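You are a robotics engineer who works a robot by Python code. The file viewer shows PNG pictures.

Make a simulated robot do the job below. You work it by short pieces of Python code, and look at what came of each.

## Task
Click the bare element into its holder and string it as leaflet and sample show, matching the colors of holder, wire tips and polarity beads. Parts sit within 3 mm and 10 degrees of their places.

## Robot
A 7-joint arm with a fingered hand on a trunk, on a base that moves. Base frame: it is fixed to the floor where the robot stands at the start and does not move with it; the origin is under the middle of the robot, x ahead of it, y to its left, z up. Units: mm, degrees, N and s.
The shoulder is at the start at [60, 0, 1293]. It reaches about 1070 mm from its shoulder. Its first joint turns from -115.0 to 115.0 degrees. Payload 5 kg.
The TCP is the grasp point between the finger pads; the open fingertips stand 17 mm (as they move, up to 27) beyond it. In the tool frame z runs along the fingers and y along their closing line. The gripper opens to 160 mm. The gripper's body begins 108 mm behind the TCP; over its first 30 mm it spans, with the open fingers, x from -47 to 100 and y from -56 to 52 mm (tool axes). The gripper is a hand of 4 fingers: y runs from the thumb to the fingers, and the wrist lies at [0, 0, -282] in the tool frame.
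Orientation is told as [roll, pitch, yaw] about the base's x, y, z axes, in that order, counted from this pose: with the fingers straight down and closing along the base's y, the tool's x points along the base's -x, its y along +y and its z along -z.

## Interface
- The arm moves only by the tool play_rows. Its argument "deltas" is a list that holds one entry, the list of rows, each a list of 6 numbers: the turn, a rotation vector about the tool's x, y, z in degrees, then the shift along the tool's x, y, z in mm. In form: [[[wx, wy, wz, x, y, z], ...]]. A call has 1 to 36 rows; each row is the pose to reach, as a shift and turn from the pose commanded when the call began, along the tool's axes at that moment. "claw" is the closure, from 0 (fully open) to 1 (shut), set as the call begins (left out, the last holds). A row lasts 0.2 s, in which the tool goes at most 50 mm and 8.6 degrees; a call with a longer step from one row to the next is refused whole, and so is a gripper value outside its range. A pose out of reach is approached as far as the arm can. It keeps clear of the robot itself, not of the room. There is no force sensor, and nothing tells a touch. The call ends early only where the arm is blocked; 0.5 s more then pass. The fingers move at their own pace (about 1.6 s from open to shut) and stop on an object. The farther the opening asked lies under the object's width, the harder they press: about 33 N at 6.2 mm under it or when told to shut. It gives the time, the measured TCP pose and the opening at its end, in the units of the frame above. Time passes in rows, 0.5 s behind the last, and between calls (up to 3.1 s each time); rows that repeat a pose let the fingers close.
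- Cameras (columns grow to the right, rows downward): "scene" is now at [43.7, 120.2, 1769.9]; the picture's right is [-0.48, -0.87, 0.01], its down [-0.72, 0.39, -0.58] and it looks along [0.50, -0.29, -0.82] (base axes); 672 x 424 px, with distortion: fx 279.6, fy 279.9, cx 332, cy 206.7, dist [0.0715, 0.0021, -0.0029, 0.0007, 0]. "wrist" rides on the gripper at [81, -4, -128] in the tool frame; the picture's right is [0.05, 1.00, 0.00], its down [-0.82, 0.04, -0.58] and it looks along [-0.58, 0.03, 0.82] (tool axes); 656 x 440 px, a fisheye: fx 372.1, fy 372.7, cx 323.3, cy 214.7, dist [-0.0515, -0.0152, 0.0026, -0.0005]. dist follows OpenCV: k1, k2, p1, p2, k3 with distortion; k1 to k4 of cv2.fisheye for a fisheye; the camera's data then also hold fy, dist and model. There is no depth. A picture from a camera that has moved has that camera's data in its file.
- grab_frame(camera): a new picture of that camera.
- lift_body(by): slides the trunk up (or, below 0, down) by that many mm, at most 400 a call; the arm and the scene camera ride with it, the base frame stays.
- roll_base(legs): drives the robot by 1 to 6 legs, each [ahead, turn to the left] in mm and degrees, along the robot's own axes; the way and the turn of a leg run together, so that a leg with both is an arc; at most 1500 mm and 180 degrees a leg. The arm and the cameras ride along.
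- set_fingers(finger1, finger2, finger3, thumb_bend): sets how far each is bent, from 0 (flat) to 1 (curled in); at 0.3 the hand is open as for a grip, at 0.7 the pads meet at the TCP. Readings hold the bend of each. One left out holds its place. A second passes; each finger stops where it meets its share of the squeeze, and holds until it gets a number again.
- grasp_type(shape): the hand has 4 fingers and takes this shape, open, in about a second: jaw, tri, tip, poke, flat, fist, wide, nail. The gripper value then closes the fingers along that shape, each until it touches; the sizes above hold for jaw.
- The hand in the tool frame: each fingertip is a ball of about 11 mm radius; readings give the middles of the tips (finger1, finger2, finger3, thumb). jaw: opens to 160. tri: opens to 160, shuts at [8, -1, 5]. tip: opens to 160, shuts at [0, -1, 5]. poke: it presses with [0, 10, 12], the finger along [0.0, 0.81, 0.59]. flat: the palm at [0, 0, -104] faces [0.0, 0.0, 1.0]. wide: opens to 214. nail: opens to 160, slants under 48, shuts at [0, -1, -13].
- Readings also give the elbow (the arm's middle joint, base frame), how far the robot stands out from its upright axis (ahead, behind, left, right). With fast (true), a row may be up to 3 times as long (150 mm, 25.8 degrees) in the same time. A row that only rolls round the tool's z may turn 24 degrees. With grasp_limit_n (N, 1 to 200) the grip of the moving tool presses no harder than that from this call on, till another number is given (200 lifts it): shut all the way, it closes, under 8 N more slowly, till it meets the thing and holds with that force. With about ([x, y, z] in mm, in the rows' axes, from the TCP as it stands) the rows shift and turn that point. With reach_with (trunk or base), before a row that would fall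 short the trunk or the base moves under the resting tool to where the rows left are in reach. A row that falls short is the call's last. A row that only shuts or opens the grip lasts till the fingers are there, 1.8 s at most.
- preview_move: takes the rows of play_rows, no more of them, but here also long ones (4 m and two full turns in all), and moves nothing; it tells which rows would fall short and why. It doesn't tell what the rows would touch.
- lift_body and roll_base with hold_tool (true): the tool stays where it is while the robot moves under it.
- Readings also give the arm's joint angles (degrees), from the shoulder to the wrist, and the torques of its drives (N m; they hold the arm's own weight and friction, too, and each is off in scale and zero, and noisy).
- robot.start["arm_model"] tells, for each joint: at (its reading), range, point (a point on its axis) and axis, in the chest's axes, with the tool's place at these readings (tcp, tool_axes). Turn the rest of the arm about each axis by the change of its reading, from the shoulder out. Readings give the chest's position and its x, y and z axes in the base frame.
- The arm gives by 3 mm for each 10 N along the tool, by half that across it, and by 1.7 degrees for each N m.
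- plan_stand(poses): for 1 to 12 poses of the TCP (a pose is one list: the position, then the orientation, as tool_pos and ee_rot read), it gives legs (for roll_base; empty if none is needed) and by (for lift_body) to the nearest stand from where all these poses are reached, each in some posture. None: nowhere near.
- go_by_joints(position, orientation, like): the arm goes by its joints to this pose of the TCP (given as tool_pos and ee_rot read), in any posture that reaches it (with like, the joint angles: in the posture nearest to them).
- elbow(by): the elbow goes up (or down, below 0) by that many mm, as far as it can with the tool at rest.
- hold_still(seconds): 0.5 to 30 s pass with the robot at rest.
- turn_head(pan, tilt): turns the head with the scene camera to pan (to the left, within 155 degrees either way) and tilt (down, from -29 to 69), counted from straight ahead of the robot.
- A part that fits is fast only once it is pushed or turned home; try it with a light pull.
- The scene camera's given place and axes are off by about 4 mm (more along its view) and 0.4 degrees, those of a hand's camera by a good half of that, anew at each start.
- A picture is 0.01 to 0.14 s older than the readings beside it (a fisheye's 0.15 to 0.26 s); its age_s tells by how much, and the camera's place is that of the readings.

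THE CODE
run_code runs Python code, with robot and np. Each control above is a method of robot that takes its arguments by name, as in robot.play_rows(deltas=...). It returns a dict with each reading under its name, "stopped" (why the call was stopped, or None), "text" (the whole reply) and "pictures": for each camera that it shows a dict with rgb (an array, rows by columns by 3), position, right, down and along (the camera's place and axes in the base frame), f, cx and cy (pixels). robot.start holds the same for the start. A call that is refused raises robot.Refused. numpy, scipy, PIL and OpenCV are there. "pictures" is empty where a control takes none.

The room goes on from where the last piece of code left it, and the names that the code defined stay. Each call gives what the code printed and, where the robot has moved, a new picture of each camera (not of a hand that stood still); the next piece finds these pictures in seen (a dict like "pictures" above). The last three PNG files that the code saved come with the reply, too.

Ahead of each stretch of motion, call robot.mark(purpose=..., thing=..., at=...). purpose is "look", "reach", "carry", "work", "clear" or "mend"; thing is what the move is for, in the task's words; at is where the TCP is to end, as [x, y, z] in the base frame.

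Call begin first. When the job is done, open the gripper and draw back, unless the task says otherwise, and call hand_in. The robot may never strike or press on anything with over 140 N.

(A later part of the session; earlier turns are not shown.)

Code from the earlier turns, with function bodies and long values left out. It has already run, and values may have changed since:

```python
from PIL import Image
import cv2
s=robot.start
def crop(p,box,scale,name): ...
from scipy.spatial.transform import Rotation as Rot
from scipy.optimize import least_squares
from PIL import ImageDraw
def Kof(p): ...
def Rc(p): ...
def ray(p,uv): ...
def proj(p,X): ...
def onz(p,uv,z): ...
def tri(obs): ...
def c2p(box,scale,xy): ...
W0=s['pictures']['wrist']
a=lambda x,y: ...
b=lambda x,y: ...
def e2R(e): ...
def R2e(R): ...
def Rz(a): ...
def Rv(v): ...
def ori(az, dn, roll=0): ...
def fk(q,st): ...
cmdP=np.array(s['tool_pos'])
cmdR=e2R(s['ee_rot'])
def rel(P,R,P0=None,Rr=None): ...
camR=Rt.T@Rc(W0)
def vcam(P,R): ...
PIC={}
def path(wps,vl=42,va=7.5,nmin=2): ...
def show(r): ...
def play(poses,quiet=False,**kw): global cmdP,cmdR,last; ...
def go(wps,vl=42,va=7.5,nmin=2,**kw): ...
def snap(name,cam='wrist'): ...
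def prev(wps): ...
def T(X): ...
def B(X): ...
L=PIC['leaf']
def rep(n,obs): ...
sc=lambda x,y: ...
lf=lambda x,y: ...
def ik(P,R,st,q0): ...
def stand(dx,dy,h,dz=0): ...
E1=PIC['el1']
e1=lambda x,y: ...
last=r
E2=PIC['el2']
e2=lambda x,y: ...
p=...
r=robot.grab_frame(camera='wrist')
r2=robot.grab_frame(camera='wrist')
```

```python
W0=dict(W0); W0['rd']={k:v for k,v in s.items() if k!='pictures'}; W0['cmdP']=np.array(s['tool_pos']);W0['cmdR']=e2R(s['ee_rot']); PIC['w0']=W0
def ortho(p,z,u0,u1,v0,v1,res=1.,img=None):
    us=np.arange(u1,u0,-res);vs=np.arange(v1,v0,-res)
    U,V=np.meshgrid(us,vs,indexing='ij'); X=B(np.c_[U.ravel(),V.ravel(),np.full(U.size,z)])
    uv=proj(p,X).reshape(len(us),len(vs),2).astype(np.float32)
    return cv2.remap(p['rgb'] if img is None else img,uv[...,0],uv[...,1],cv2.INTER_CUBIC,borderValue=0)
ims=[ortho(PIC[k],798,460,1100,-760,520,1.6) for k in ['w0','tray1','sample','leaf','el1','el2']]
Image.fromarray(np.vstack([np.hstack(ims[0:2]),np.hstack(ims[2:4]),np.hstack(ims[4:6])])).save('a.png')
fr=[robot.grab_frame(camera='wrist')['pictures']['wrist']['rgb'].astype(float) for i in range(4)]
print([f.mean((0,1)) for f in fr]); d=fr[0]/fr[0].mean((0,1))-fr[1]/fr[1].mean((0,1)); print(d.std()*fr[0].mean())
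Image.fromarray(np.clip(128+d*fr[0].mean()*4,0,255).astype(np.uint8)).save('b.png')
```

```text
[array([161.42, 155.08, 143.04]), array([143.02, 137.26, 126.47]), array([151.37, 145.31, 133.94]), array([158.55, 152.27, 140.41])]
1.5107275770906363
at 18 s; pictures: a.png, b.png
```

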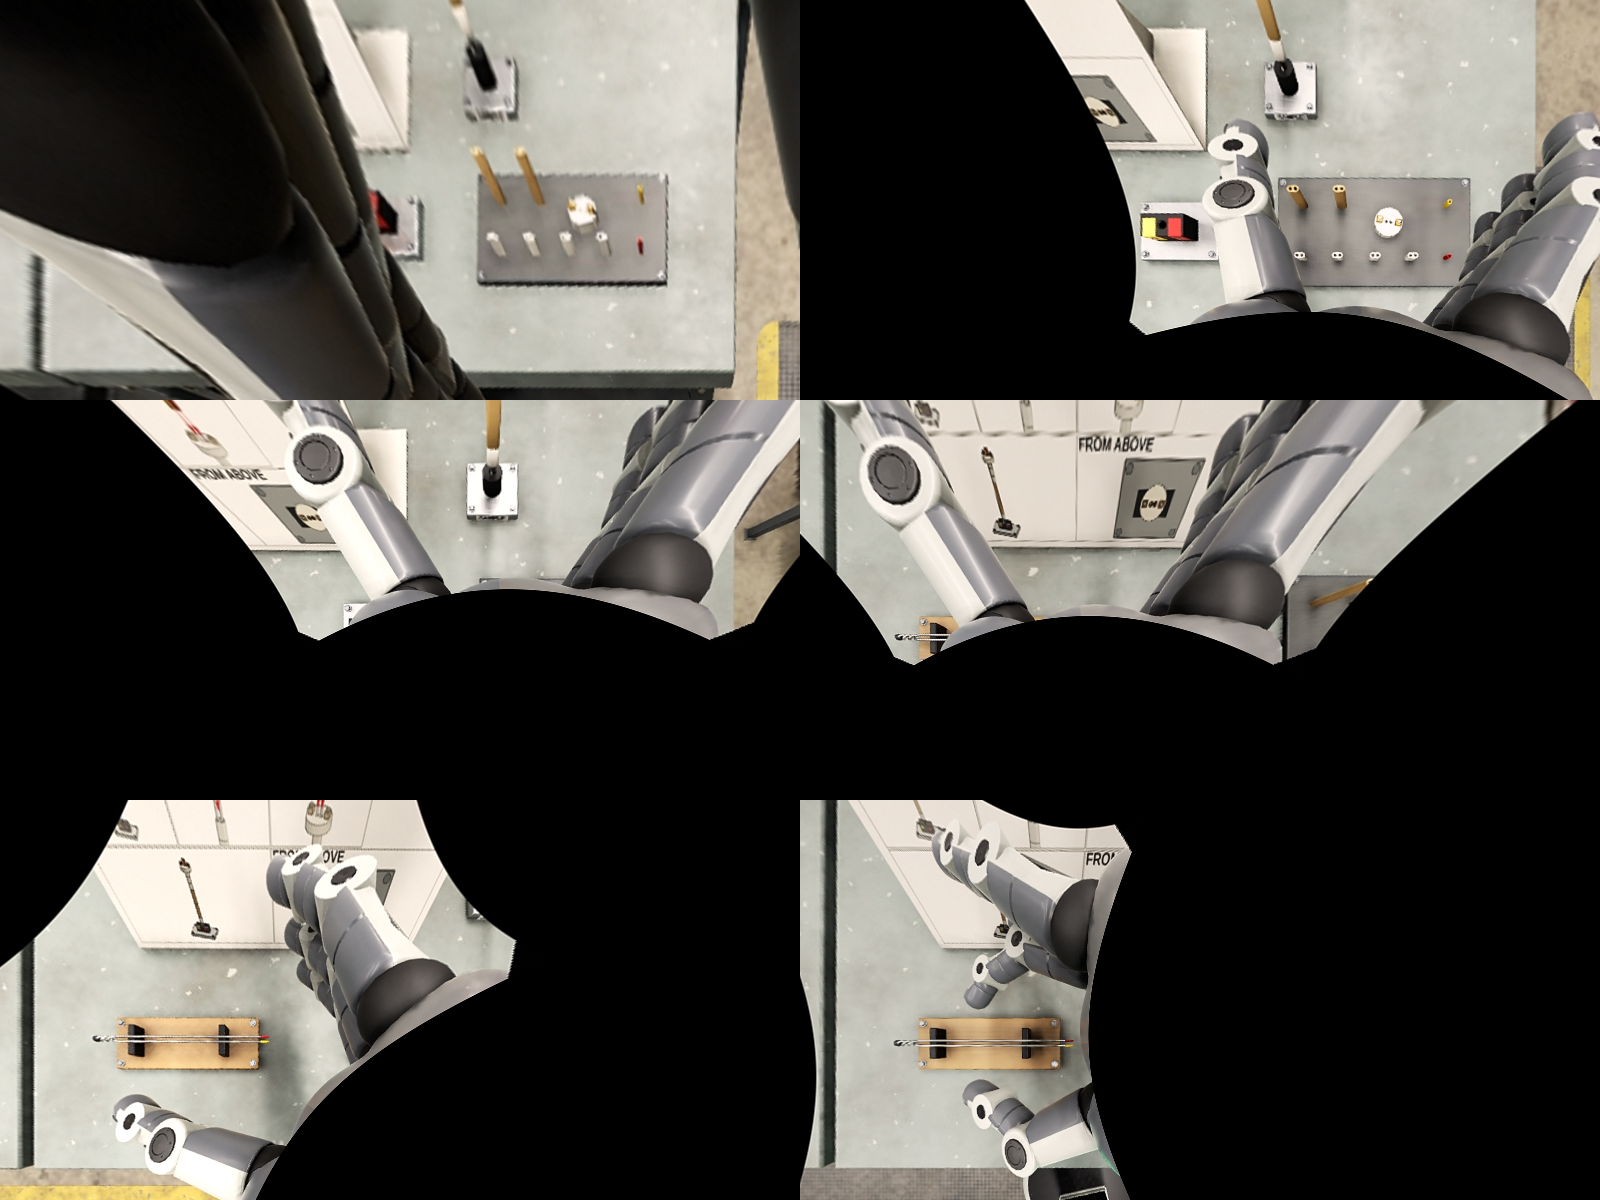

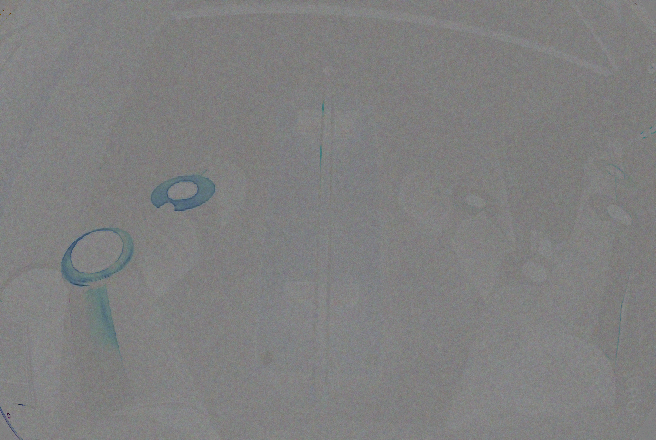

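```python
from scipy import ndimage as ndi
from scipy.sparse import lil_matrix
ZT=799.
def tablemask(rgb):
    f=cv2.GaussianBlur(rgb.astype(np.float32),(0,0),1.0); r,g,b_=f[...,0],f[...,1],f[...,2]; m=(g>90)&((g-r)/(g+1)>-0.012)&((g-b_)/(g+1)>0.005)&((g-b_)/(g+1)<0.11)&((g-r)/(g+1)<0.08)
    m=ndi.binary_closing(m,iterations=3); return ndi.binary_opening(m,iterations=3)
GR=(470,1100,-660,440)
def orthopack(p,z):
    g=p['rgb'].astype(np.float32).mean(2)
    o=ortho(p,z,*GR,1.,img=np.log(g+5).astype(np.float32)); m=ortho(p,z,*GR,1.,img=tablemask(p['rgb']).astype(np.float32))>0.9
    o=cv2.GaussianBlur(o,(0,0),1.1)-cv2.GaussianBlur(o,(0,0),4)
    return o,ndi.binary_erosion(m,iterations=13)
def g2X(i,j,z): return B([GR[1]-i,GR[3]-j,z])
def subpix(c):
    i,j=np.unravel_index(c.argmax(),c.shape)
    if i in(0,c.shape[0]-1) or j in (0,c.shape[1]-1): return None
    di=0.5*(c[i-1,j]-c[i+1,j])/(c[i-1,j]-2*c[i,j]+c[i+1,j]); dj=0.5*(c[i,j-1]-c[i,j+1])/(c[i,j-1]-2*c[i,j]+c[i,j+1]); return i+di,j+dj,c[i,j]
OP={}; SPK=[]   # speckles: dict(ref,i,j,obs)
def addview(k,sr=9,h=9):
    p=PIC[k]; o,m=orthopack(p,ZT); OP[k]=(o,m); n=0
    def match(sp,kk):
        o,m=OP[kk];i,j=sp['i'],sp['j']
        if not m[i,j] or kk in sp['obs']: return 0
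        t=OP[sp['ref']][0][i-h:i+h+1,j-h:j+h+1]; w=o[i-h-sr:i+h+sr+1,j-h-sr:j+h+sr+1]
        q=subpix(cv2.matchTemplate(w,t,cv2.TM_CCOEFF_NORMED))
        if q and q[2]>0.8: sp['obs'][kk]=proj(PIC[kk],g2X(i+q[0]-sr,j+q[1]-sr,ZT)); return 1
        return 0
    for sp in SPK: n+=match(sp,k)
    mx=(o==ndi.maximum_filter(o,15))&(o>0.018)&m; mx[:20]=mx[-20:]=False; mx[:,:20]=mx[:,-20:]=False
    for i,j in zip(*np.nonzero(mx)):
        if any(abs(sp['i']-i)<10 and abs(sp['j']-j)<10 for sp in SPK): continue
        sp=dict(ref=k,i=i,j=j,obs={k:proj(p,g2X(i,j,ZT))}); SPK.append(sp)
        for kk in OP: n+=match(sp,kk)
    return n
for k in ['el2','el1','tray1','sample','leaf','w0']: print(k,addview(k))
from collections import Counter
print(Counter(tuple(sorted(sp['obs'])) for sp in SPK if len(sp['obs'])>1))
PTS={}
def addpt(n,**obs): PTS.setdefault(n,{}).update({k:np.array(v,float) for k,v in obs.items()})
addpt('ball',el2=e2(327,123),el1=e1(127,218),leaf=lf(138,283))
addpt('bsFL',el2=e2(432,220),el1=e1(292,245),leaf=lf(460,228));addpt('bsNL',el2=e2(209,209),el1=e1(64,392))
addpt('bsFR',el2=e2(447,993),el1=e1(921,888));addpt('bsNR',el2=e2(145,985),el1=e1(657,1110))
addpt('ytip0',el2=e2(278,1128),el1=e1(901,1097));addpt('rtip0',el2=e2(315,1128),el1=e1(933,1069))
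addpt('ystart0',el2=e2(278,1067),el1=e1(851,1040));addpt('rstart0',el2=e2(317,1067),el1=e1(885,1013))
addpt('post',el2=e2(196,757),el1=e1(526,843))
addpt('leafTR',leaf=(515.5,53.5),sample=(165,25))
addpt('ssNR',tray1=(206.3,131.5),sample=(339.3,320.7))
addpt('tsFR',tray1=(442.5,196.3),w0=b(117,384))
CT=np.array([80.7,-4.2,-127.2])
def nomR():
    return Rot.from_matrix([e2R(p['rd']['ee_rot']).T@Rc(p) for p in PIC.values() if p['model']=='fisheye']).mean().as_matrix()
CR=nomR(); print(CR)
def mkcam(P,R,mt):
    p={k:v for k,v in W0.items() if k in('f','fy','cx','cy','dist','model')}; p['position']=P+R@(CT+mt[:3]); M=R@Rv(mt[3:])@CR
    p['right'],p['down'],p['along']=M.T; return p
def projM(pos,M,X):
    Xc=(X-pos)@M; r=np.hypot(Xc[:,0],Xc[:,1]); th=np.arctan2(r,Xc[:,2]); k=W0['dist']
    s_=th*(1+k[0]*th**2+k[1]*th**4+k[2]*th**6+k[3]*th**8)/np.maximum(r,1e-9)
    return np.c_[W0['f']*Xc[:,0]*s_+W0['cx'],W0['fy']*Xc[:,1]*s_+W0['cy']]
TOOLPTS=[]  # (point in tool frame, pixel, sigma)
BAS={'mt':np.zeros(6)}
def ba(keys=None,verbose=True):
    keys=keys or list(OP)
    sps=[sp for sp in SPK if sum(k in keys for k in sp['obs'])>1]
    names=[n for n,o in PTS.items() if sum(k in keys for k in o)>1]
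    nk,ns,nn=len(keys),len(sps),len(names)
    pri=[]
    for k in keys:
        p=PIC[k]; Ra=Rc(p)@CR.T; Pa=p['position']-Ra@CT; Rb=e2R(p['rd']['ee_rot']); Pb=np.array(p['rd']['tool_pos'])
        Rm=Rot.from_matrix([Ra,Rb]).mean().as_matrix(); pri.append(((p['position']-Rm@CT+Pb)/2,Rm))
    x0=np.r_[np.zeros(6),ZT,np.zeros(6*nk),np.ravel([g2X(sp['i'],sp['j'],ZT)[:2] for sp in sps]),np.ravel([tri([(PIC[k],uv) for k,uv in PTS[n].items() if k in keys])[0] for n in names])]
    o1=7+6*nk;o2=o1+2*ns
    idx={k:([i for i,sp in enumerate(sps) if k in sp['obs']],[i for i,n in enumerate(names) if k in PTS[n]]) for k in keys}
    uvs={k:np.array([sps[i]['obs'][k] for i in idx[k][0]]+[PTS[names[i]][k] for i in idx[k][1]]).reshape(-1,2) for k in keys}
    def f(x,full=False):
        mt=x[:6];out=[mt[:3]/1.6,mt[3:]/0.2]; Xs=np.c_[x[o1:o2].reshape(-1,2),np.full(ns,x[6])];Xn=x[o2:].reshape(-1,3);Mm=Rv(mt[3:])@CR;res={}
        for a_,k in enumerate(keys):
            d=x[7+6*a_:13+6*a_];P=pri[a_][0]+d[:3];R=Rv(d[3:])@pri[a_][1]
            out+=[d[:3]/0.7,d[3:]/0.09]
            e=projM(P+R@(CT+mt[:3]),R@Mm,np.vstack([Xs[idx[k][0]],Xn[idx[k][1]]]))-uvs[k]; res[k]=(P,R,e)
            e=e.copy(); n0=len(idx[k][0]); e[:n0]/=0.3; e[n0:]/=0.5
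            e=e/np.sqrt(np.sqrt(1+(e**2).sum(1,keepdims=True)/4)); out.append(e.ravel())
        for X,uv,sg in TOOLPTS: out.append((projM(CT+mt[:3],Mm,np.array([X],float))[0]-uv)/sg)
        return (res,Xn) if full else np.concatenate(out)
    o=least_squares(f,x0,x_scale=1.0,max_nfev=30); res,Xn=f(o.x,True)
    cov=np.linalg.inv(o.jac.T@o.jac); sd=np.sqrt(np.diag(cov))
    BAS.update(mt=o.x[:6],zt=o.x[6],X=dict(zip(names,Xn)),cam={k:dict(mkcam(res[k][0],res[k][1],o.x[:6]),rgb=PIC[k]['rgb']) for k in keys},tool={k:res[k][:2] for k in keys})
    print('mount',o.x[:6],'+-',sd[:6],'zt',round(o.x[6],2),'+-',round(sd[6],2))
    if verbose:
        for a_,k in enumerate(keys): print(k,o.x[7+6*a_:13+6*a_],'n',len(res[k][2]),'med',np.median(np.hypot(*res[k][2].T)).round(2) if len(res[k][2]) else None,'tool-cmd',res[k][0]-PIC[k]['cmdP'],Rot.from_matrix(res[k][1]@PIC[k]['cmdR'].T).as_rotvec(degrees=True))
        for i,n in enumerate(names): print(n,T(Xn[i]),sd[o2+3*i:o2+3*i+3],max(np.abs(proj(BAS['cam'][k],Xn[i])-uv).max() for k,uv in PTS[n].items() if k in keys).round(1))
ba()
```

```text
el2 0
el1 10
tray1 3
sample 5
leaf 2
w0 2
Counter({('el1', 'el2'): 8, ('sample', 'tray1'): 4, ('el1', 'el2', 'leaf'): 2, ('el1', 'tray1'): 2, ('el1', 'w0'): 1, ('el1', 'sample', 'tray1'): 1, ('tray1', 'w0'): 1})
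[[ 0.05 -0.82 -0.58]
 [ 1.    0.04  0.03]
 [-0.   -0.58  0.82]]
mount [ 0.79 -0.01 -0.19 -0.22 -0.11  0.01] +- [1.06 0.82 0.79 0.11 0.09 0.08] zt 799.9 +- 1.2
el2 [-0.32 -0.09  0.12  0.01 -0.02 -0.1 ] n 20 med 0.08 tool-cmd [-0.84  0.78  0.69] [0.05 0.3  0.07]
el1 [ 0.46 -0.32 -0.44 -0.    0.01  0.04] n 24 med 0.06 tool-cmd [-1.24  0.95 -0.16] [-0.16  0.25 -0.05]
tray1 [ 0.15  0.14 -0.   -0.01  0.    0.05] n 10 med 0.08 tool-cmd [-0.16  1.85  0.31] [ 0.1  -0.07 -0.07]
sample [ 0.05 -0.41  0.35 -0.01 -0.02 -0.04] n 7 med 0.06 tool-cmd [-1.94 -0.69 -0.22] [-0.15  0.12 -0.1 ]
leaf [-0.33  0.59 -0.01  0.03  0.05  0.03] n 5 med 0.13 tool-cmd [-1.75  1.19  0.45] [ 0.06  0.09 -0.13]
w0 [-0.    0.08 -0.01  0.01 -0.    0.01] n 3 med 0.05 tool-cmd [ 0.42  0.76 -0.03] [ 0.08  0.02 -0.  ]
ball [710.97 331.14 827.96] [1.42 2.57 2.48] 0.2
bsFL [741.89 315.66 806.73] [1.69 2.48 2.83] 0.2
bsNL [679.43 314.4  808.51] [1.13 2.6  2.85] 0.0
bsFR [741.1  112.31 806.41] [1.18 0.75 2.86] 0.0
bsNR [678.61 112.2  808.18] [0.81 0.75 2.42] 0.1
ytip0 [706.32  84.7  827.08] [0.89 0.75 2.38] 0.5
rtip0 [713.25  84.78 827.11] [0.93 0.75 2.38] 0.2
ystart0 [706.04  96.85 829.31] [0.9  0.73 2.33] 0.2
rstart0 [713.36  96.86 828.35] [0.94 0.73 2.38] 0.1
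post [688.34 156.76 828.93] [0.89 0.94 2.31] 0.1
leafTR [1003.08 -135.02 1064.99] [1.66 1.12 1.13] 0.0
ssNR [ 914.29 -299.68  814.42] [2.17 0.89 2.48] 0.3
tsFR [ 801.48 -538.39  809.08] [1.42 1.29 1.77] 0.2
at 18 s; pictures: none, as the robot has not moved
```

```python
ims=[]
for k in ['w0','tray1','sample','leaf','el1','el2']:
    o,m=OP[k]; g=np.clip(128+o*3000,0,255); im=np.dstack([g*np.where(m,1,0.6),g,g]).astype(np.uint8); ims.append(cv2.resize(im,None,fx=.75,fy=.75,interpolation=cv2.INTER_AREA))
Image.fromarray(np.vstack([np.hstack(ims[0:2]),np.hstack(ims[2:4]),np.hstack(ims[4:6])])).save('a.png')
for k,uv in [('el2',(430,100)),('el1',(420,240)),('el1',(250,330)),('tray1',(330,130)),('leaf',(330,380)),('w0',(300,260)),('sample',(400,280))]: print(k,PIC[k]['rgb'][uv[1]-3:uv[1]+4,uv[0]-3:uv[0]+4].mean((0,1)))
```

```text
el2 [196.22 195.94 186.14]
el1 [169.88 168.96 155.94]
el1 [189.94 188.   175.02]
tray1 [201.29 198.9  188.78]
leaf [172.1  170.06 158.2 ]
w0 [202.27 198.86 188.8 ]
sample [211.49 210.71 201.1 ]
at 18 s; pictures: a.png
```

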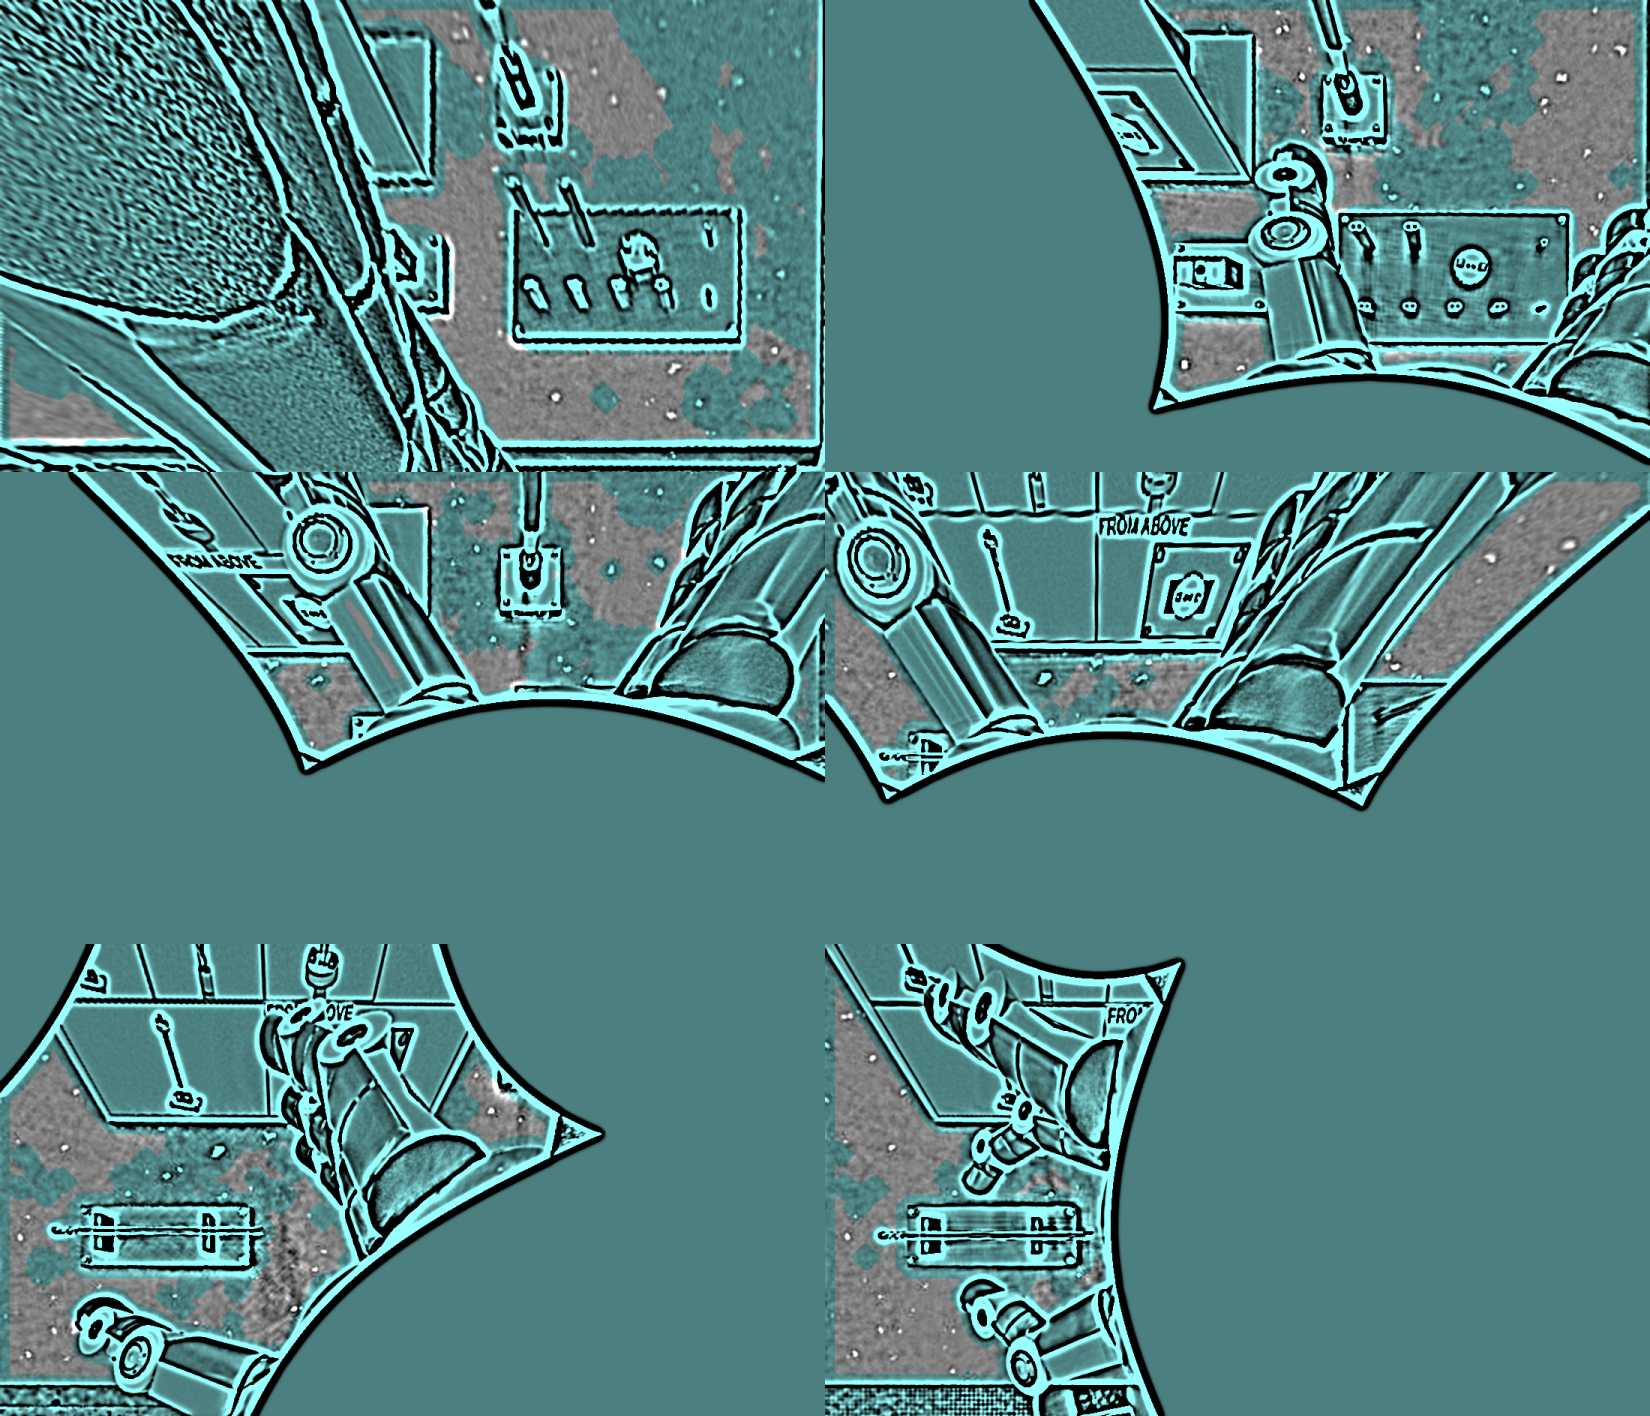

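```python
def tablemask(rgb):
    f=cv2.GaussianBlur(rgb.astype(np.float32),(0,0),1.0); r,g,b_=f[...,0],f[...,1],f[...,2]; m=(g>80)&((g-r)/(g+1)>-0.028)&((g-b_)/(g+1)>0.015)&((g-b_)/(g+1)<0.13)&((g-r)/(g+1)<0.08)
    m=ndi.binary_closing(m,iterations=3); return ndi.binary_opening(m,iterations=3)
def orthopack(p,z):
    g=p['rgb'].astype(np.float32).mean(2)
    o=ortho(p,z,*GR,1.,img=np.log(g+5).astype(np.float32)); m=ortho(p,z,*GR,1.,img=tablemask(p['rgb']).astype(np.float32))>0.9
    o=cv2.GaussianBlur(o,(0,0),1.1)-cv2.GaussianBlur(o,(0,0),3)
    m=ndi.binary_erosion(m,iterations=9)&(ndi.minimum_filter(o,17)>-0.03); m[:20]=m[-20:]=False; m[:,:20]=m[:,-20:]=False
    return o,m
def addview(k,sr=6,h=7):
    p=PIC[k]; o,m=orthopack(p,ZT); OP[k]=(o,m); n=0
    def match(sp,kk):
        o,m=OP[kk];i,j=sp['i'],sp['j']
        if not m[i,j] or kk in sp['obs']: return 0
        t=OP[sp['ref']][0][i-h:i+h+1,j-h:j+h+1]; w=o[i-h-sr:i+h+sr+1,j-h-sr:j+h+sr+1]
        q=subpix(cv2.matchTemplate(w,t,cv2.TM_CCOEFF_NORMED))
        if q and q[2]>0.8: sp['obs'][kk]=proj(PIC[kk],g2X(i+q[0]-sr,j+q[1]-sr,ZT)); return 1
        return 0
    for sp in SPK: n+=match(sp,k)
    mx=(o==ndi.maximum_filter(o,13))&(o>0.011)&m
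    for i,j in zip(*np.nonzero(mx)):
        if any(abs(sp['i']-i)<8 and abs(sp['j']-j)<8 for sp in SPK): continue
        sp=dict(ref=k,i=i,j=j,obs={k:proj(p,g2X(i,j,ZT))}); SPK.append(sp)
        for kk in OP: n+=match(sp,kk)
    return n
ZT=800.;OP={};SPK=[]
for k in ['el2','el1','tray1','sample','leaf','w0']: print(k,addview(k))
print(Counter(tuple(sorted(sp['obs'])) for sp in SPK if len(sp['obs'])>1))
ba()
# fingertips drawn in
def toolcam(): return mkcam(np.zeros(3),np.eye(3),BAS['mt'])
def overlay(p,box,scale,name,pts=(),circles=(),lines=()):
    im=Image.fromarray(p['rgb']).crop(box); im=im.resize((int(im.width*scale),int(im.height*scale)),Image.BICUBIC); d=ImageDraw.Draw(im)
    f=lambda uv:((uv[0]+.5-box[0])*scale-.5,(uv[1]+.5-box[1])*scale-.5)
    for uv in pts: x,y=f(uv); d.line([x-5,y,x+5,y],fill=(0,255,0)); d.line([x,y-5,x,y+5],fill=(0,255,0))
    for l in lines: d.line([f(uv) for uv in l],fill=(0,200,255))
    im.save(name)
def sph(c,X,r):
    X=np.array(X,float);d=X-c['position'];d/=np.linalg.norm(d);a_=np.cross(d,[0,0.3,1]);a_/=np.linalg.norm(a_);b_=np.cross(d,a_);t=np.linspace(0,2*np.pi,60)
    return proj(c,X+r*(np.outer(np.cos(t),a_)+np.outer(np.sin(t),b_)))
tc=toolcam(); ft=E2['rd']['fingertips']
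overlay(E2,(170,140,470,250),4.5,'a.png',pts=proj(tc,[ft[1],ft[3]]),lines=[sph(tc,ft[1],11),sph(tc,ft[3],11)])
```

```text
el2 0
el1 20
tray1 1
sample 25
leaf 17
w0 10
Counter({('el1', 'el2'): 17, ('sample', 'tray1'): 13, ('el1', 'sample'): 6, ('tray1', 'w0'): 6, ('el1', 'leaf'): 5, ('leaf', 'sample'): 5, ('el1', 'el2', 'leaf'): 4, ('sample', 'tray1', 'w0'): 4, ('el1', 'sample', 'tray1'): 1, ('leaf', 'sample', 'tray1'): 1, ('leaf', 'tray1'): 1})
mount [ 0.72  0.02 -0.14 -0.21 -0.11  0.05] +- [0.83 0.52 0.65 0.08 0.07 0.06] zt 799.74 +- 0.88
el2 [-0.34  0.02  0.07  0.05 -0.06 -0.12] n 31 med 0.09 tool-cmd [-0.86  0.89  0.64] [0.08 0.27 0.05]
el1 [ 0.68 -0.36 -0.34 -0.    0.04  0.05] n 43 med 0.1 tool-cmd [-1.02  0.91 -0.05] [-0.16  0.27 -0.04]
tray1 [-0.26  0.38  0.21  0.01 -0.01  0.01] n 28 med 0.13 tool-cmd [-0.57  2.08  0.52] [ 0.12 -0.08 -0.11]
sample [-0.09 -0.41  0.55  0.    0.03 -0.05] n 32 med 0.1 tool-cmd [-2.09 -0.7  -0.02] [-0.13  0.18 -0.11]
leaf [-0.01  0.44 -0.33  0.06  0.02  0.08] n 19 med 0.22 tool-cmd [-1.42  1.04  0.13] [ 0.08  0.06 -0.08]
w0 [ 0.03 -0.08 -0.16 -0.    0.01  0.07] n 11 med 0.16 tool-cmd [ 0.46  0.6  -0.18] [0.06 0.03 0.06]
ball [710.96 330.83 828.31] [1.21 2.33 2.23] 0.3
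bsFL [741.79 315.28 807.23] [1.48 2.29 2.6 ] 0.2
bsNL [679.47 314.27 808.8 ] [0.98 2.48 2.69] 0.0
bsFR [740.89 112.38 806.95] [0.89 0.67 2.34] 0.2
bsNR [678.57 112.3  808.59] [0.65 0.67 1.97] 0.0
ytip0 [706.2   84.85 827.53] [0.66 0.63 1.83] 0.3
rtip0 [713.12  84.92 827.58] [0.68 0.63 1.83] 0.0
ystart0 [705.92  96.96 829.78] [0.67 0.63 1.81] 0.0
rstart0 [713.22  96.97 828.83] [0.69 0.64 1.88] 0.3
post [688.3  156.72 829.45] [0.69 0.84 1.9 ] 0.0
leafTR [1003.64 -134.85 1064.77] [1.35 0.88 0.96] 0.2
ssNR [ 913.68 -299.52  814.87] [1.98 0.8  2.3 ] 0.3
tsFR [ 801.08 -538.23  808.93] [1.25 1.19 1.68] 0.3
at 18 s; pictures: a.png
```

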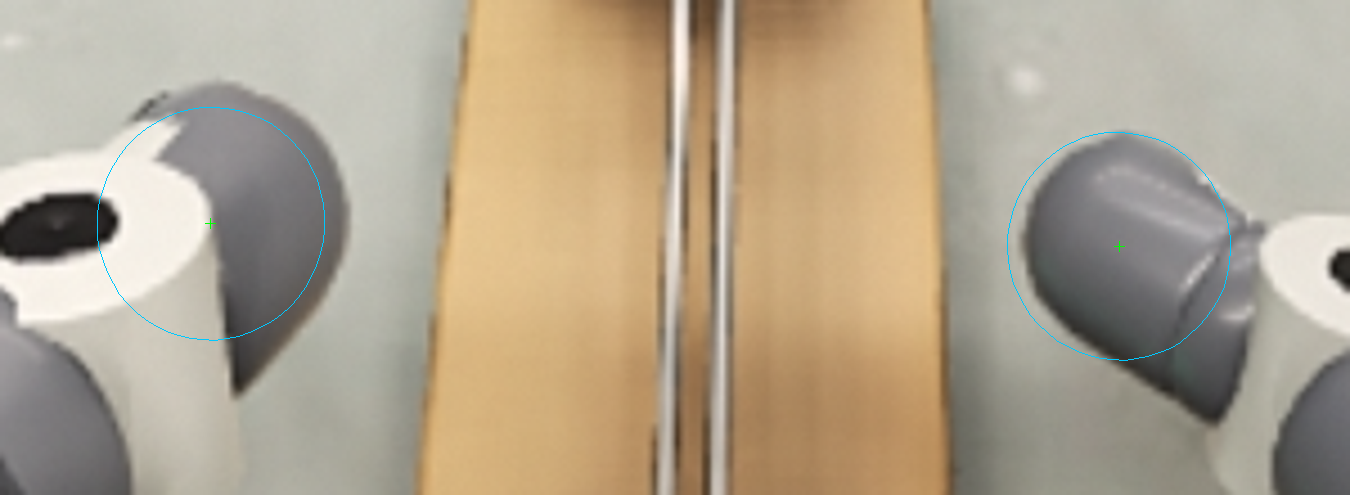

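```python
def wireu(c,v,z,u0=695,u1=725):
    us=np.arange(u0,u1,0.1); X=B(np.c_[us,np.full(len(us),v),np.full(len(us),z)]); uv=proj(c,X); rgb=c['rgb'].astype(float)
    pr=np.array([ndi.map_coordinates(rgb[...,i],uv[:,::-1].T,order=3) for i in range(3)]); m=(pr[2]/pr[0]>0.8)
    lab,n=ndi.label(m); return [(us[lab==i].mean().round(1),(0.1*(lab==i).sum()).round(1)) for i in range(1,n+1)]
for v in (130,180,200,210,220,240,260): print(v,wireu(BAS['cam']['el2'],v,828.5),wireu(BAS['cam']['el1'],v,828.5))
OFF=np.array([-1.1,0.9,0.3])
Rg=ori(78,36); pin=np.array([-0.3,-1.0,4.7])
Pg=B([709.7,210,828.5])-Rg@pin-OFF; print(Pg)
robot.mark(purpose='reach',thing='bare element',at=[float(x) for x in Pg])
r=go([(Pg+[0,0,20],Rg)],vl=25,claw=0.8)
p=snap('el3'); print(addview('el3')); crop(p,(220,0,420,440),3,'a.png')
```

```text
130 [(np.float64(706.2), np.float64(2.2)), (np.float64(713.3), np.float64(2.3))] [(np.float64(706.3), np.float64(2.5)), (np.float64(713.3), np.float64(2.3))]
180 [(np.float64(706.5), np.float64(1.9)), (np.float64(713.6), np.float64(2.0))] [(np.float64(706.6), np.float64(1.9)), (np.float64(713.8), np.float64(2.0))]
200 [(np.float64(706.5), np.float64(1.9)), (np.float64(713.6), np.float64(2.0))] [(np.float64(706.8), np.float64(2.1)), (np.float64(713.9), np.float64(2.0))]
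210 [(np.float64(706.7), np.float64(1.9)), (np.float64(713.7), np.float64(2.0))] [(np.float64(706.7), np.float64(2.1)), (np.float64(713.9), np.float64(1.9))]
220 [(np.float64(706.6), np.float64(2.1)), (np.float64(713.8), np.float64(2.0))] [(np.float64(706.9), np.float64(2.5)), (np.float64(714.0), np.float64(2.2))]
240 [(np.float64(706.9), np.float64(2.2)), (np.float64(713.7), np.float64(2.1))] [(np.float64(707.0), np.float64(1.5)), (np.float64(714.1), np.float64(2.1))]
260 [(np.float64(706.7), np.float64(2.6)), (np.float64(713.9), np.float64(2.2))] [(np.float64(707.1), np.float64(2.5)), (np.float64(714.3), np.float64(2.5))]
[739.18  53.2  831.21]
t 19.3 stop None pos [737.1, 55.3, 850.9] rot [-0.1, 54.3, -102.0] w 31.5 q [22.5, 77.6, 11.1, 70.5, -106.7, -65.9, 147.9]
  cmd [739.18  53.2  851.21] [   0.   54. -102.] err [-2.08  2.1  -0.31] roterr [ 0.31 -0.01  0.08]
  tips [[30.2, 123.1, -14.6], [-0.1, 26.1, 5.8], [-29.6, 122.7, -12.4], [-0.5, -27.8, 3.9]] bend [0.02, 0.62, 0.03, 0.62] tq [2.22, -30.66, 5.42, -8.04, 0.65, -1.34, -0.2]
22
at 19 s; pictures: scene, wrist, a.png
```

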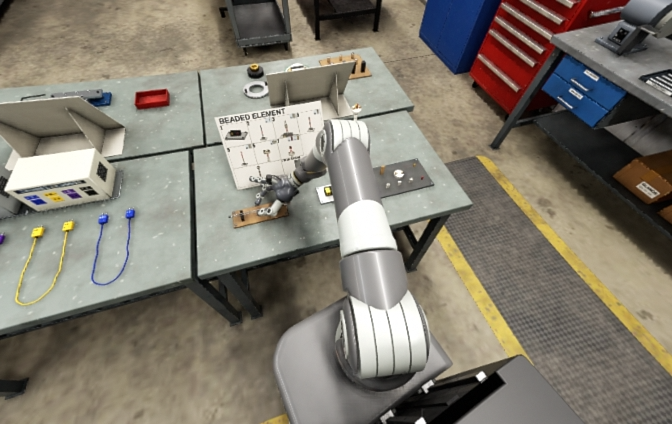

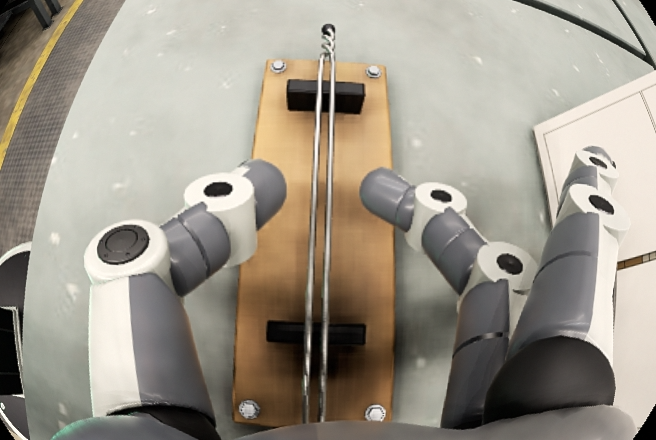

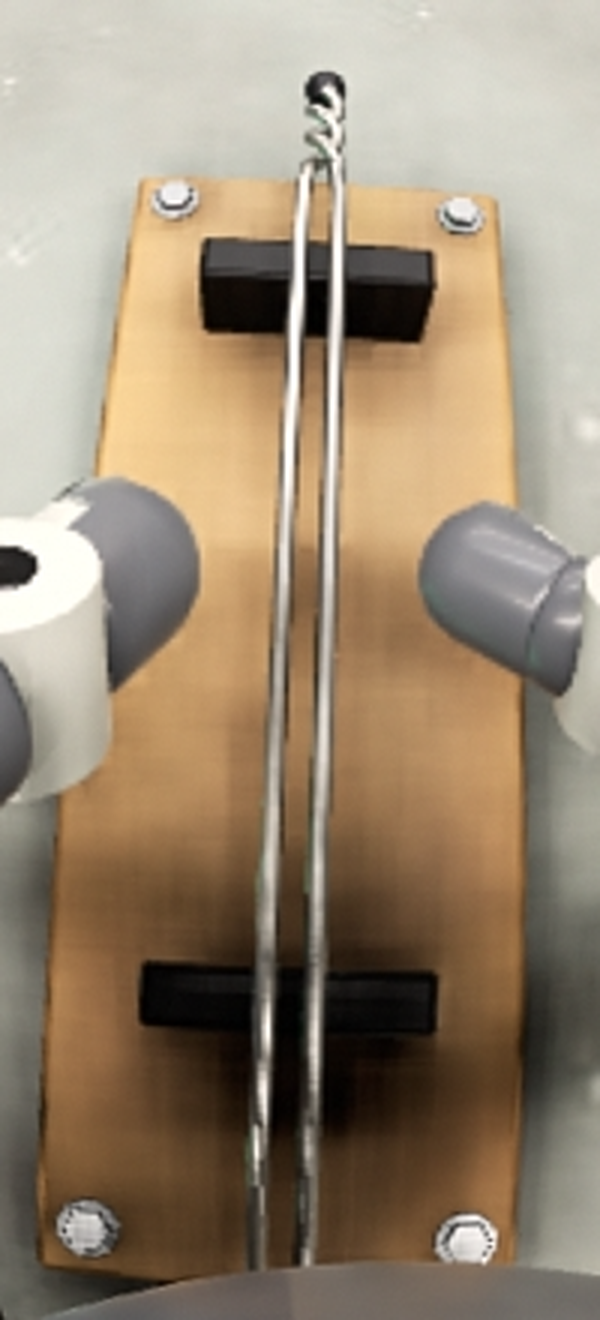

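```python
e3=lambda x,y:c2p((220,0),3,(x,y))
addpt('ball',el3=e3(325,90));addpt('bsFL',el3=e3(461,214));addpt('bsNL',el3=e3(175,199));addpt('bsFR',el3=e3(467,1242));addpt('bsNR',el3=e3(87,1229));addpt('post',el3=e3(141,963))
ba()
for v in (130,180,210,240,260): print(v,[[(float(x),float(w)) for x,w in wireu(BAS['cam'][k],v,828.5)] for k in ('el1','el2','el3')])
P,R=BAS['tool']['el3']; ft=PIC['el3']['rd']['fingertips']
print([T(P+R@np.array(f)) for f in ft])
tc=toolcam();overlay(PIC['el3'],(220,140,440,250),6,'a.png',pts=proj(tc,[ft[1],ft[3]]),lines=[sph(tc,ft[1],11),sph(tc,ft[3],13)])
```

```text
mount [ 0.59  0.   -0.01 -0.22 -0.11  0.04] +- [0.82 0.5  0.6  0.08 0.06 0.06] zt 799.82 +- 0.85
el2 [-0.29 -0.09  0.29  0.03 -0.04 -0.13] n 40 med 0.09 tool-cmd [-0.81  0.78  0.86] [0.06 0.28 0.04]
el1 [ 0.71 -0.43 -0.18 -0.    0.05  0.04] n 44 med 0.12 tool-cmd [-0.99  0.84  0.1 ] [-0.16  0.28 -0.05]
tray1 [-0.25  0.45  0.31  0.02 -0.02  0.01] n 28 med 0.13 tool-cmd [-0.56  2.15  0.63] [ 0.13 -0.09 -0.1 ]
sample [-0.17 -0.39  0.66  0.01  0.04 -0.05] n 32 med 0.1 tool-cmd [-2.17 -0.68  0.09] [-0.12  0.18 -0.11]
leaf [-0.01  0.44 -0.26  0.05  0.03  0.08] n 20 med 0.19 tool-cmd [-1.42  1.03  0.2 ] [ 0.08  0.08 -0.08]
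w0 [ 0.08 -0.08 -0.12 -0.    0.    0.07] n 11 med 0.15 tool-cmd [ 0.51  0.6  -0.15] [0.06 0.03 0.06]
el3 [-0.07  0.1  -0.69  0.04 -0.04  0.01] n 26 med 0.08 tool-cmd [-1.56  1.91 -0.5 ] [0.32 0.01 0.15]
ball [710.89 330.06 828.99] [0.96 1.95 1.86] 0.4
bsFL [742.08 315.63 806.85] [1.24 2.04 2.34] 0.3
bsNL [679.66 314.72 808.22] [0.77 1.98 2.15] 0.2
bsFR [740.69 112.04 808.72] [0.64 0.59 1.48] 0.4
bsNR [678.68 112.19 808.81] [0.55 0.56 1.31] 0.1
ytip0 [706.26  84.78 827.64] [0.59 0.57 1.81] 0.3
rtip0 [713.17  84.85 827.68] [0.61 0.57 1.81] 0.0
ystart0 [705.99  96.88 829.88] [0.6  0.57 1.79] 0.1
rstart0 [713.29  96.9  828.92] [0.62 0.58 1.86] 0.3
post [688.34 157.44 827.52] [0.58 0.64 1.4 ] 0.5
leafTR [1003.73 -134.88 1064.73] [1.31 0.86 0.96] 0.2
ssNR [ 913.65 -299.52  814.93] [1.96 0.79 2.29] 0.3
tsFR [ 801.08 -538.13  808.97] [1.24 1.18 1.66] 0.3
130 [[(706.4, 2.5), (713.4, 2.3)], [(706.3, 2.2), (713.4, 2.2)], [(706.1, 2.4), (713.5, 2.0)]]
180 [[(706.7, 1.9), (713.9, 2.0)], [(706.6, 1.9), (713.6, 1.9)], [(706.6, 1.9), (713.5, 2.0)]]
210 [[(706.8, 2.1), (714.0, 1.9)], [(706.8, 1.9), (713.8, 2.0)], [(706.8, 1.5), (713.8, 1.9)]]
240 [[(707.1, 1.5), (714.2, 2.1)], [(707.0, 2.2), (713.8, 2.1)], [(706.8, 2.1), (714.0, 2.0)]]
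260 [[(707.2, 2.5), (714.4, 2.5)], [(706.8, 2.6), (714.0, 2.2)], [(707.0, 2.2), (714.0, 2.3)]]
[array([833.17, 213.34, 883.58]), array([736.12, 211.98, 847.21]), array([832.79, 180.24, 833.73]), array([682.23, 210.07, 848.06])]
at 19 s; pictures: a.png
```

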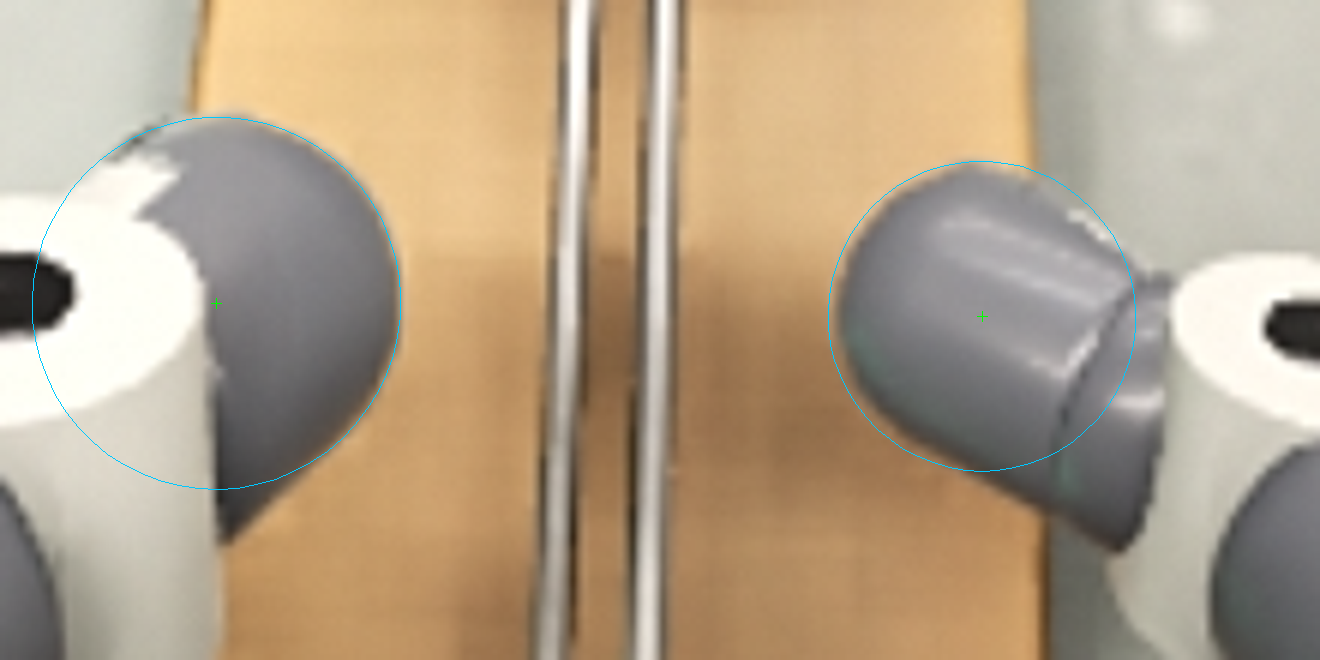

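```python
r=go([(cmdP+[0,0,-19],cmdR)],vl=10,quiet=True)
r=play([(cmdP,cmdR)],claw=1.0,grasp_limit_n=15)
p=snap('el4'); crop(p,(220,0,420,440),3,'a.png')
```

```text
t 22.3 stop None pos [738.3, 55.3, 832.6] rot [-0.1, 54.1, -101.9] w 6.3 q [22.0, 80.2, 10.7, 67.9, -106.5, -66.1, 147.6]
  cmd [739.18  53.2  832.21] [   0.   54. -102.] err [-0.88  2.1   0.39] roterr [0.11 0.04 0.18]
  tips [[30.3, 112.3, -5.3], [0.2, 11.2, 6.4], [-29.7, 112.3, -3.4], [0.2, -16.1, 4.1]] bend [0.11, 0.7, 0.12, 0.68] tq [2.48, -29.53, 6.02, -7.21, 0.64, -1.43, -0.1]
at 22 s; pictures: scene, wrist, a.png
```

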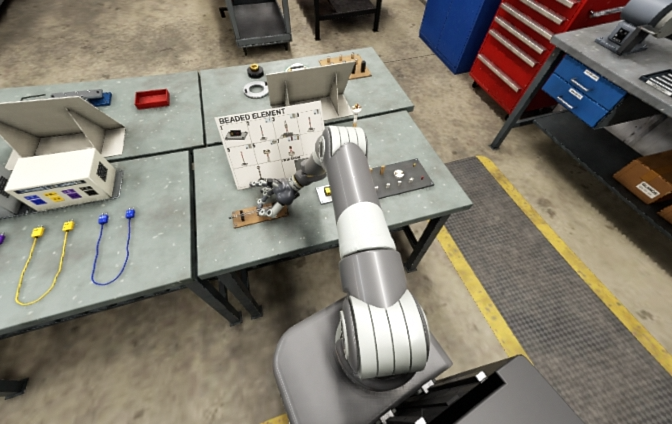

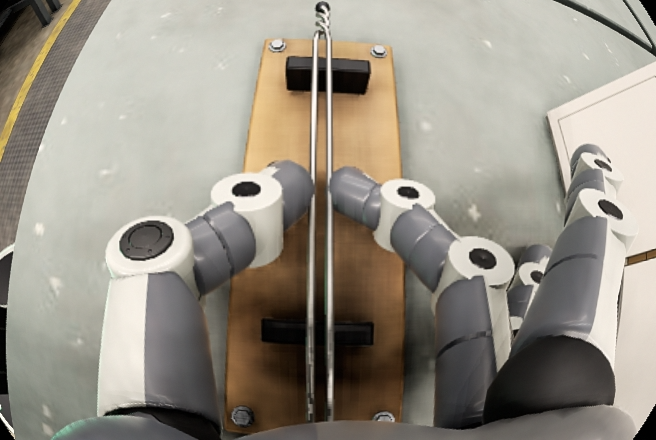

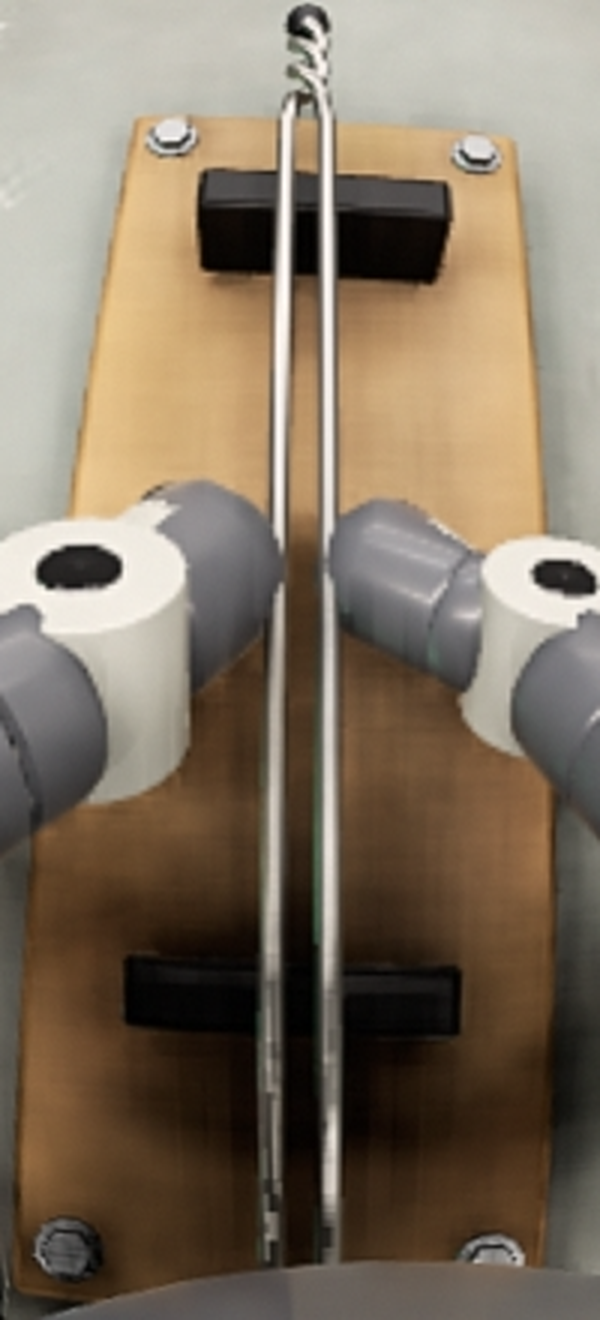

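```python
print(addview('el4'))
robot.mark(purpose='carry',thing='bare element',at=[694,-249,990])
r=go([(cmdP+[0,0,30],cmdR),(cmdP+[-8,-25,95],ori(72,48))],vl=25)
p=snap('el5'); crop(p,(220,0,420,440),3,'a.png')
```

```text
22
t 24.2 stop None pos [730.6, 30.3, 928.5] rot [-0.6, 42.0, -108.5] w 0.1 q [18.9, 59.7, 6.5, 86.2, -110.5, -54.7, 153.1]
  cmd [731.18  28.2  927.21] [   0.   42. -108.] err [-0.58  2.1   1.29] roterr [ 0.14  0.42 -0.1 ]
  tips [[29.8, 123.2, -13.4], [0.0, 6.6, 5.9], [-29.6, 124.7, -15.4], [0.1, -12.6, 3.5]] bend [0.02, 0.71, 0.02, 0.7] tq [3.18, -28.08, 3.81, -8.01, 0.48, -1.08, -0.18]
at 24 s; pictures: scene, wrist, a.png
```

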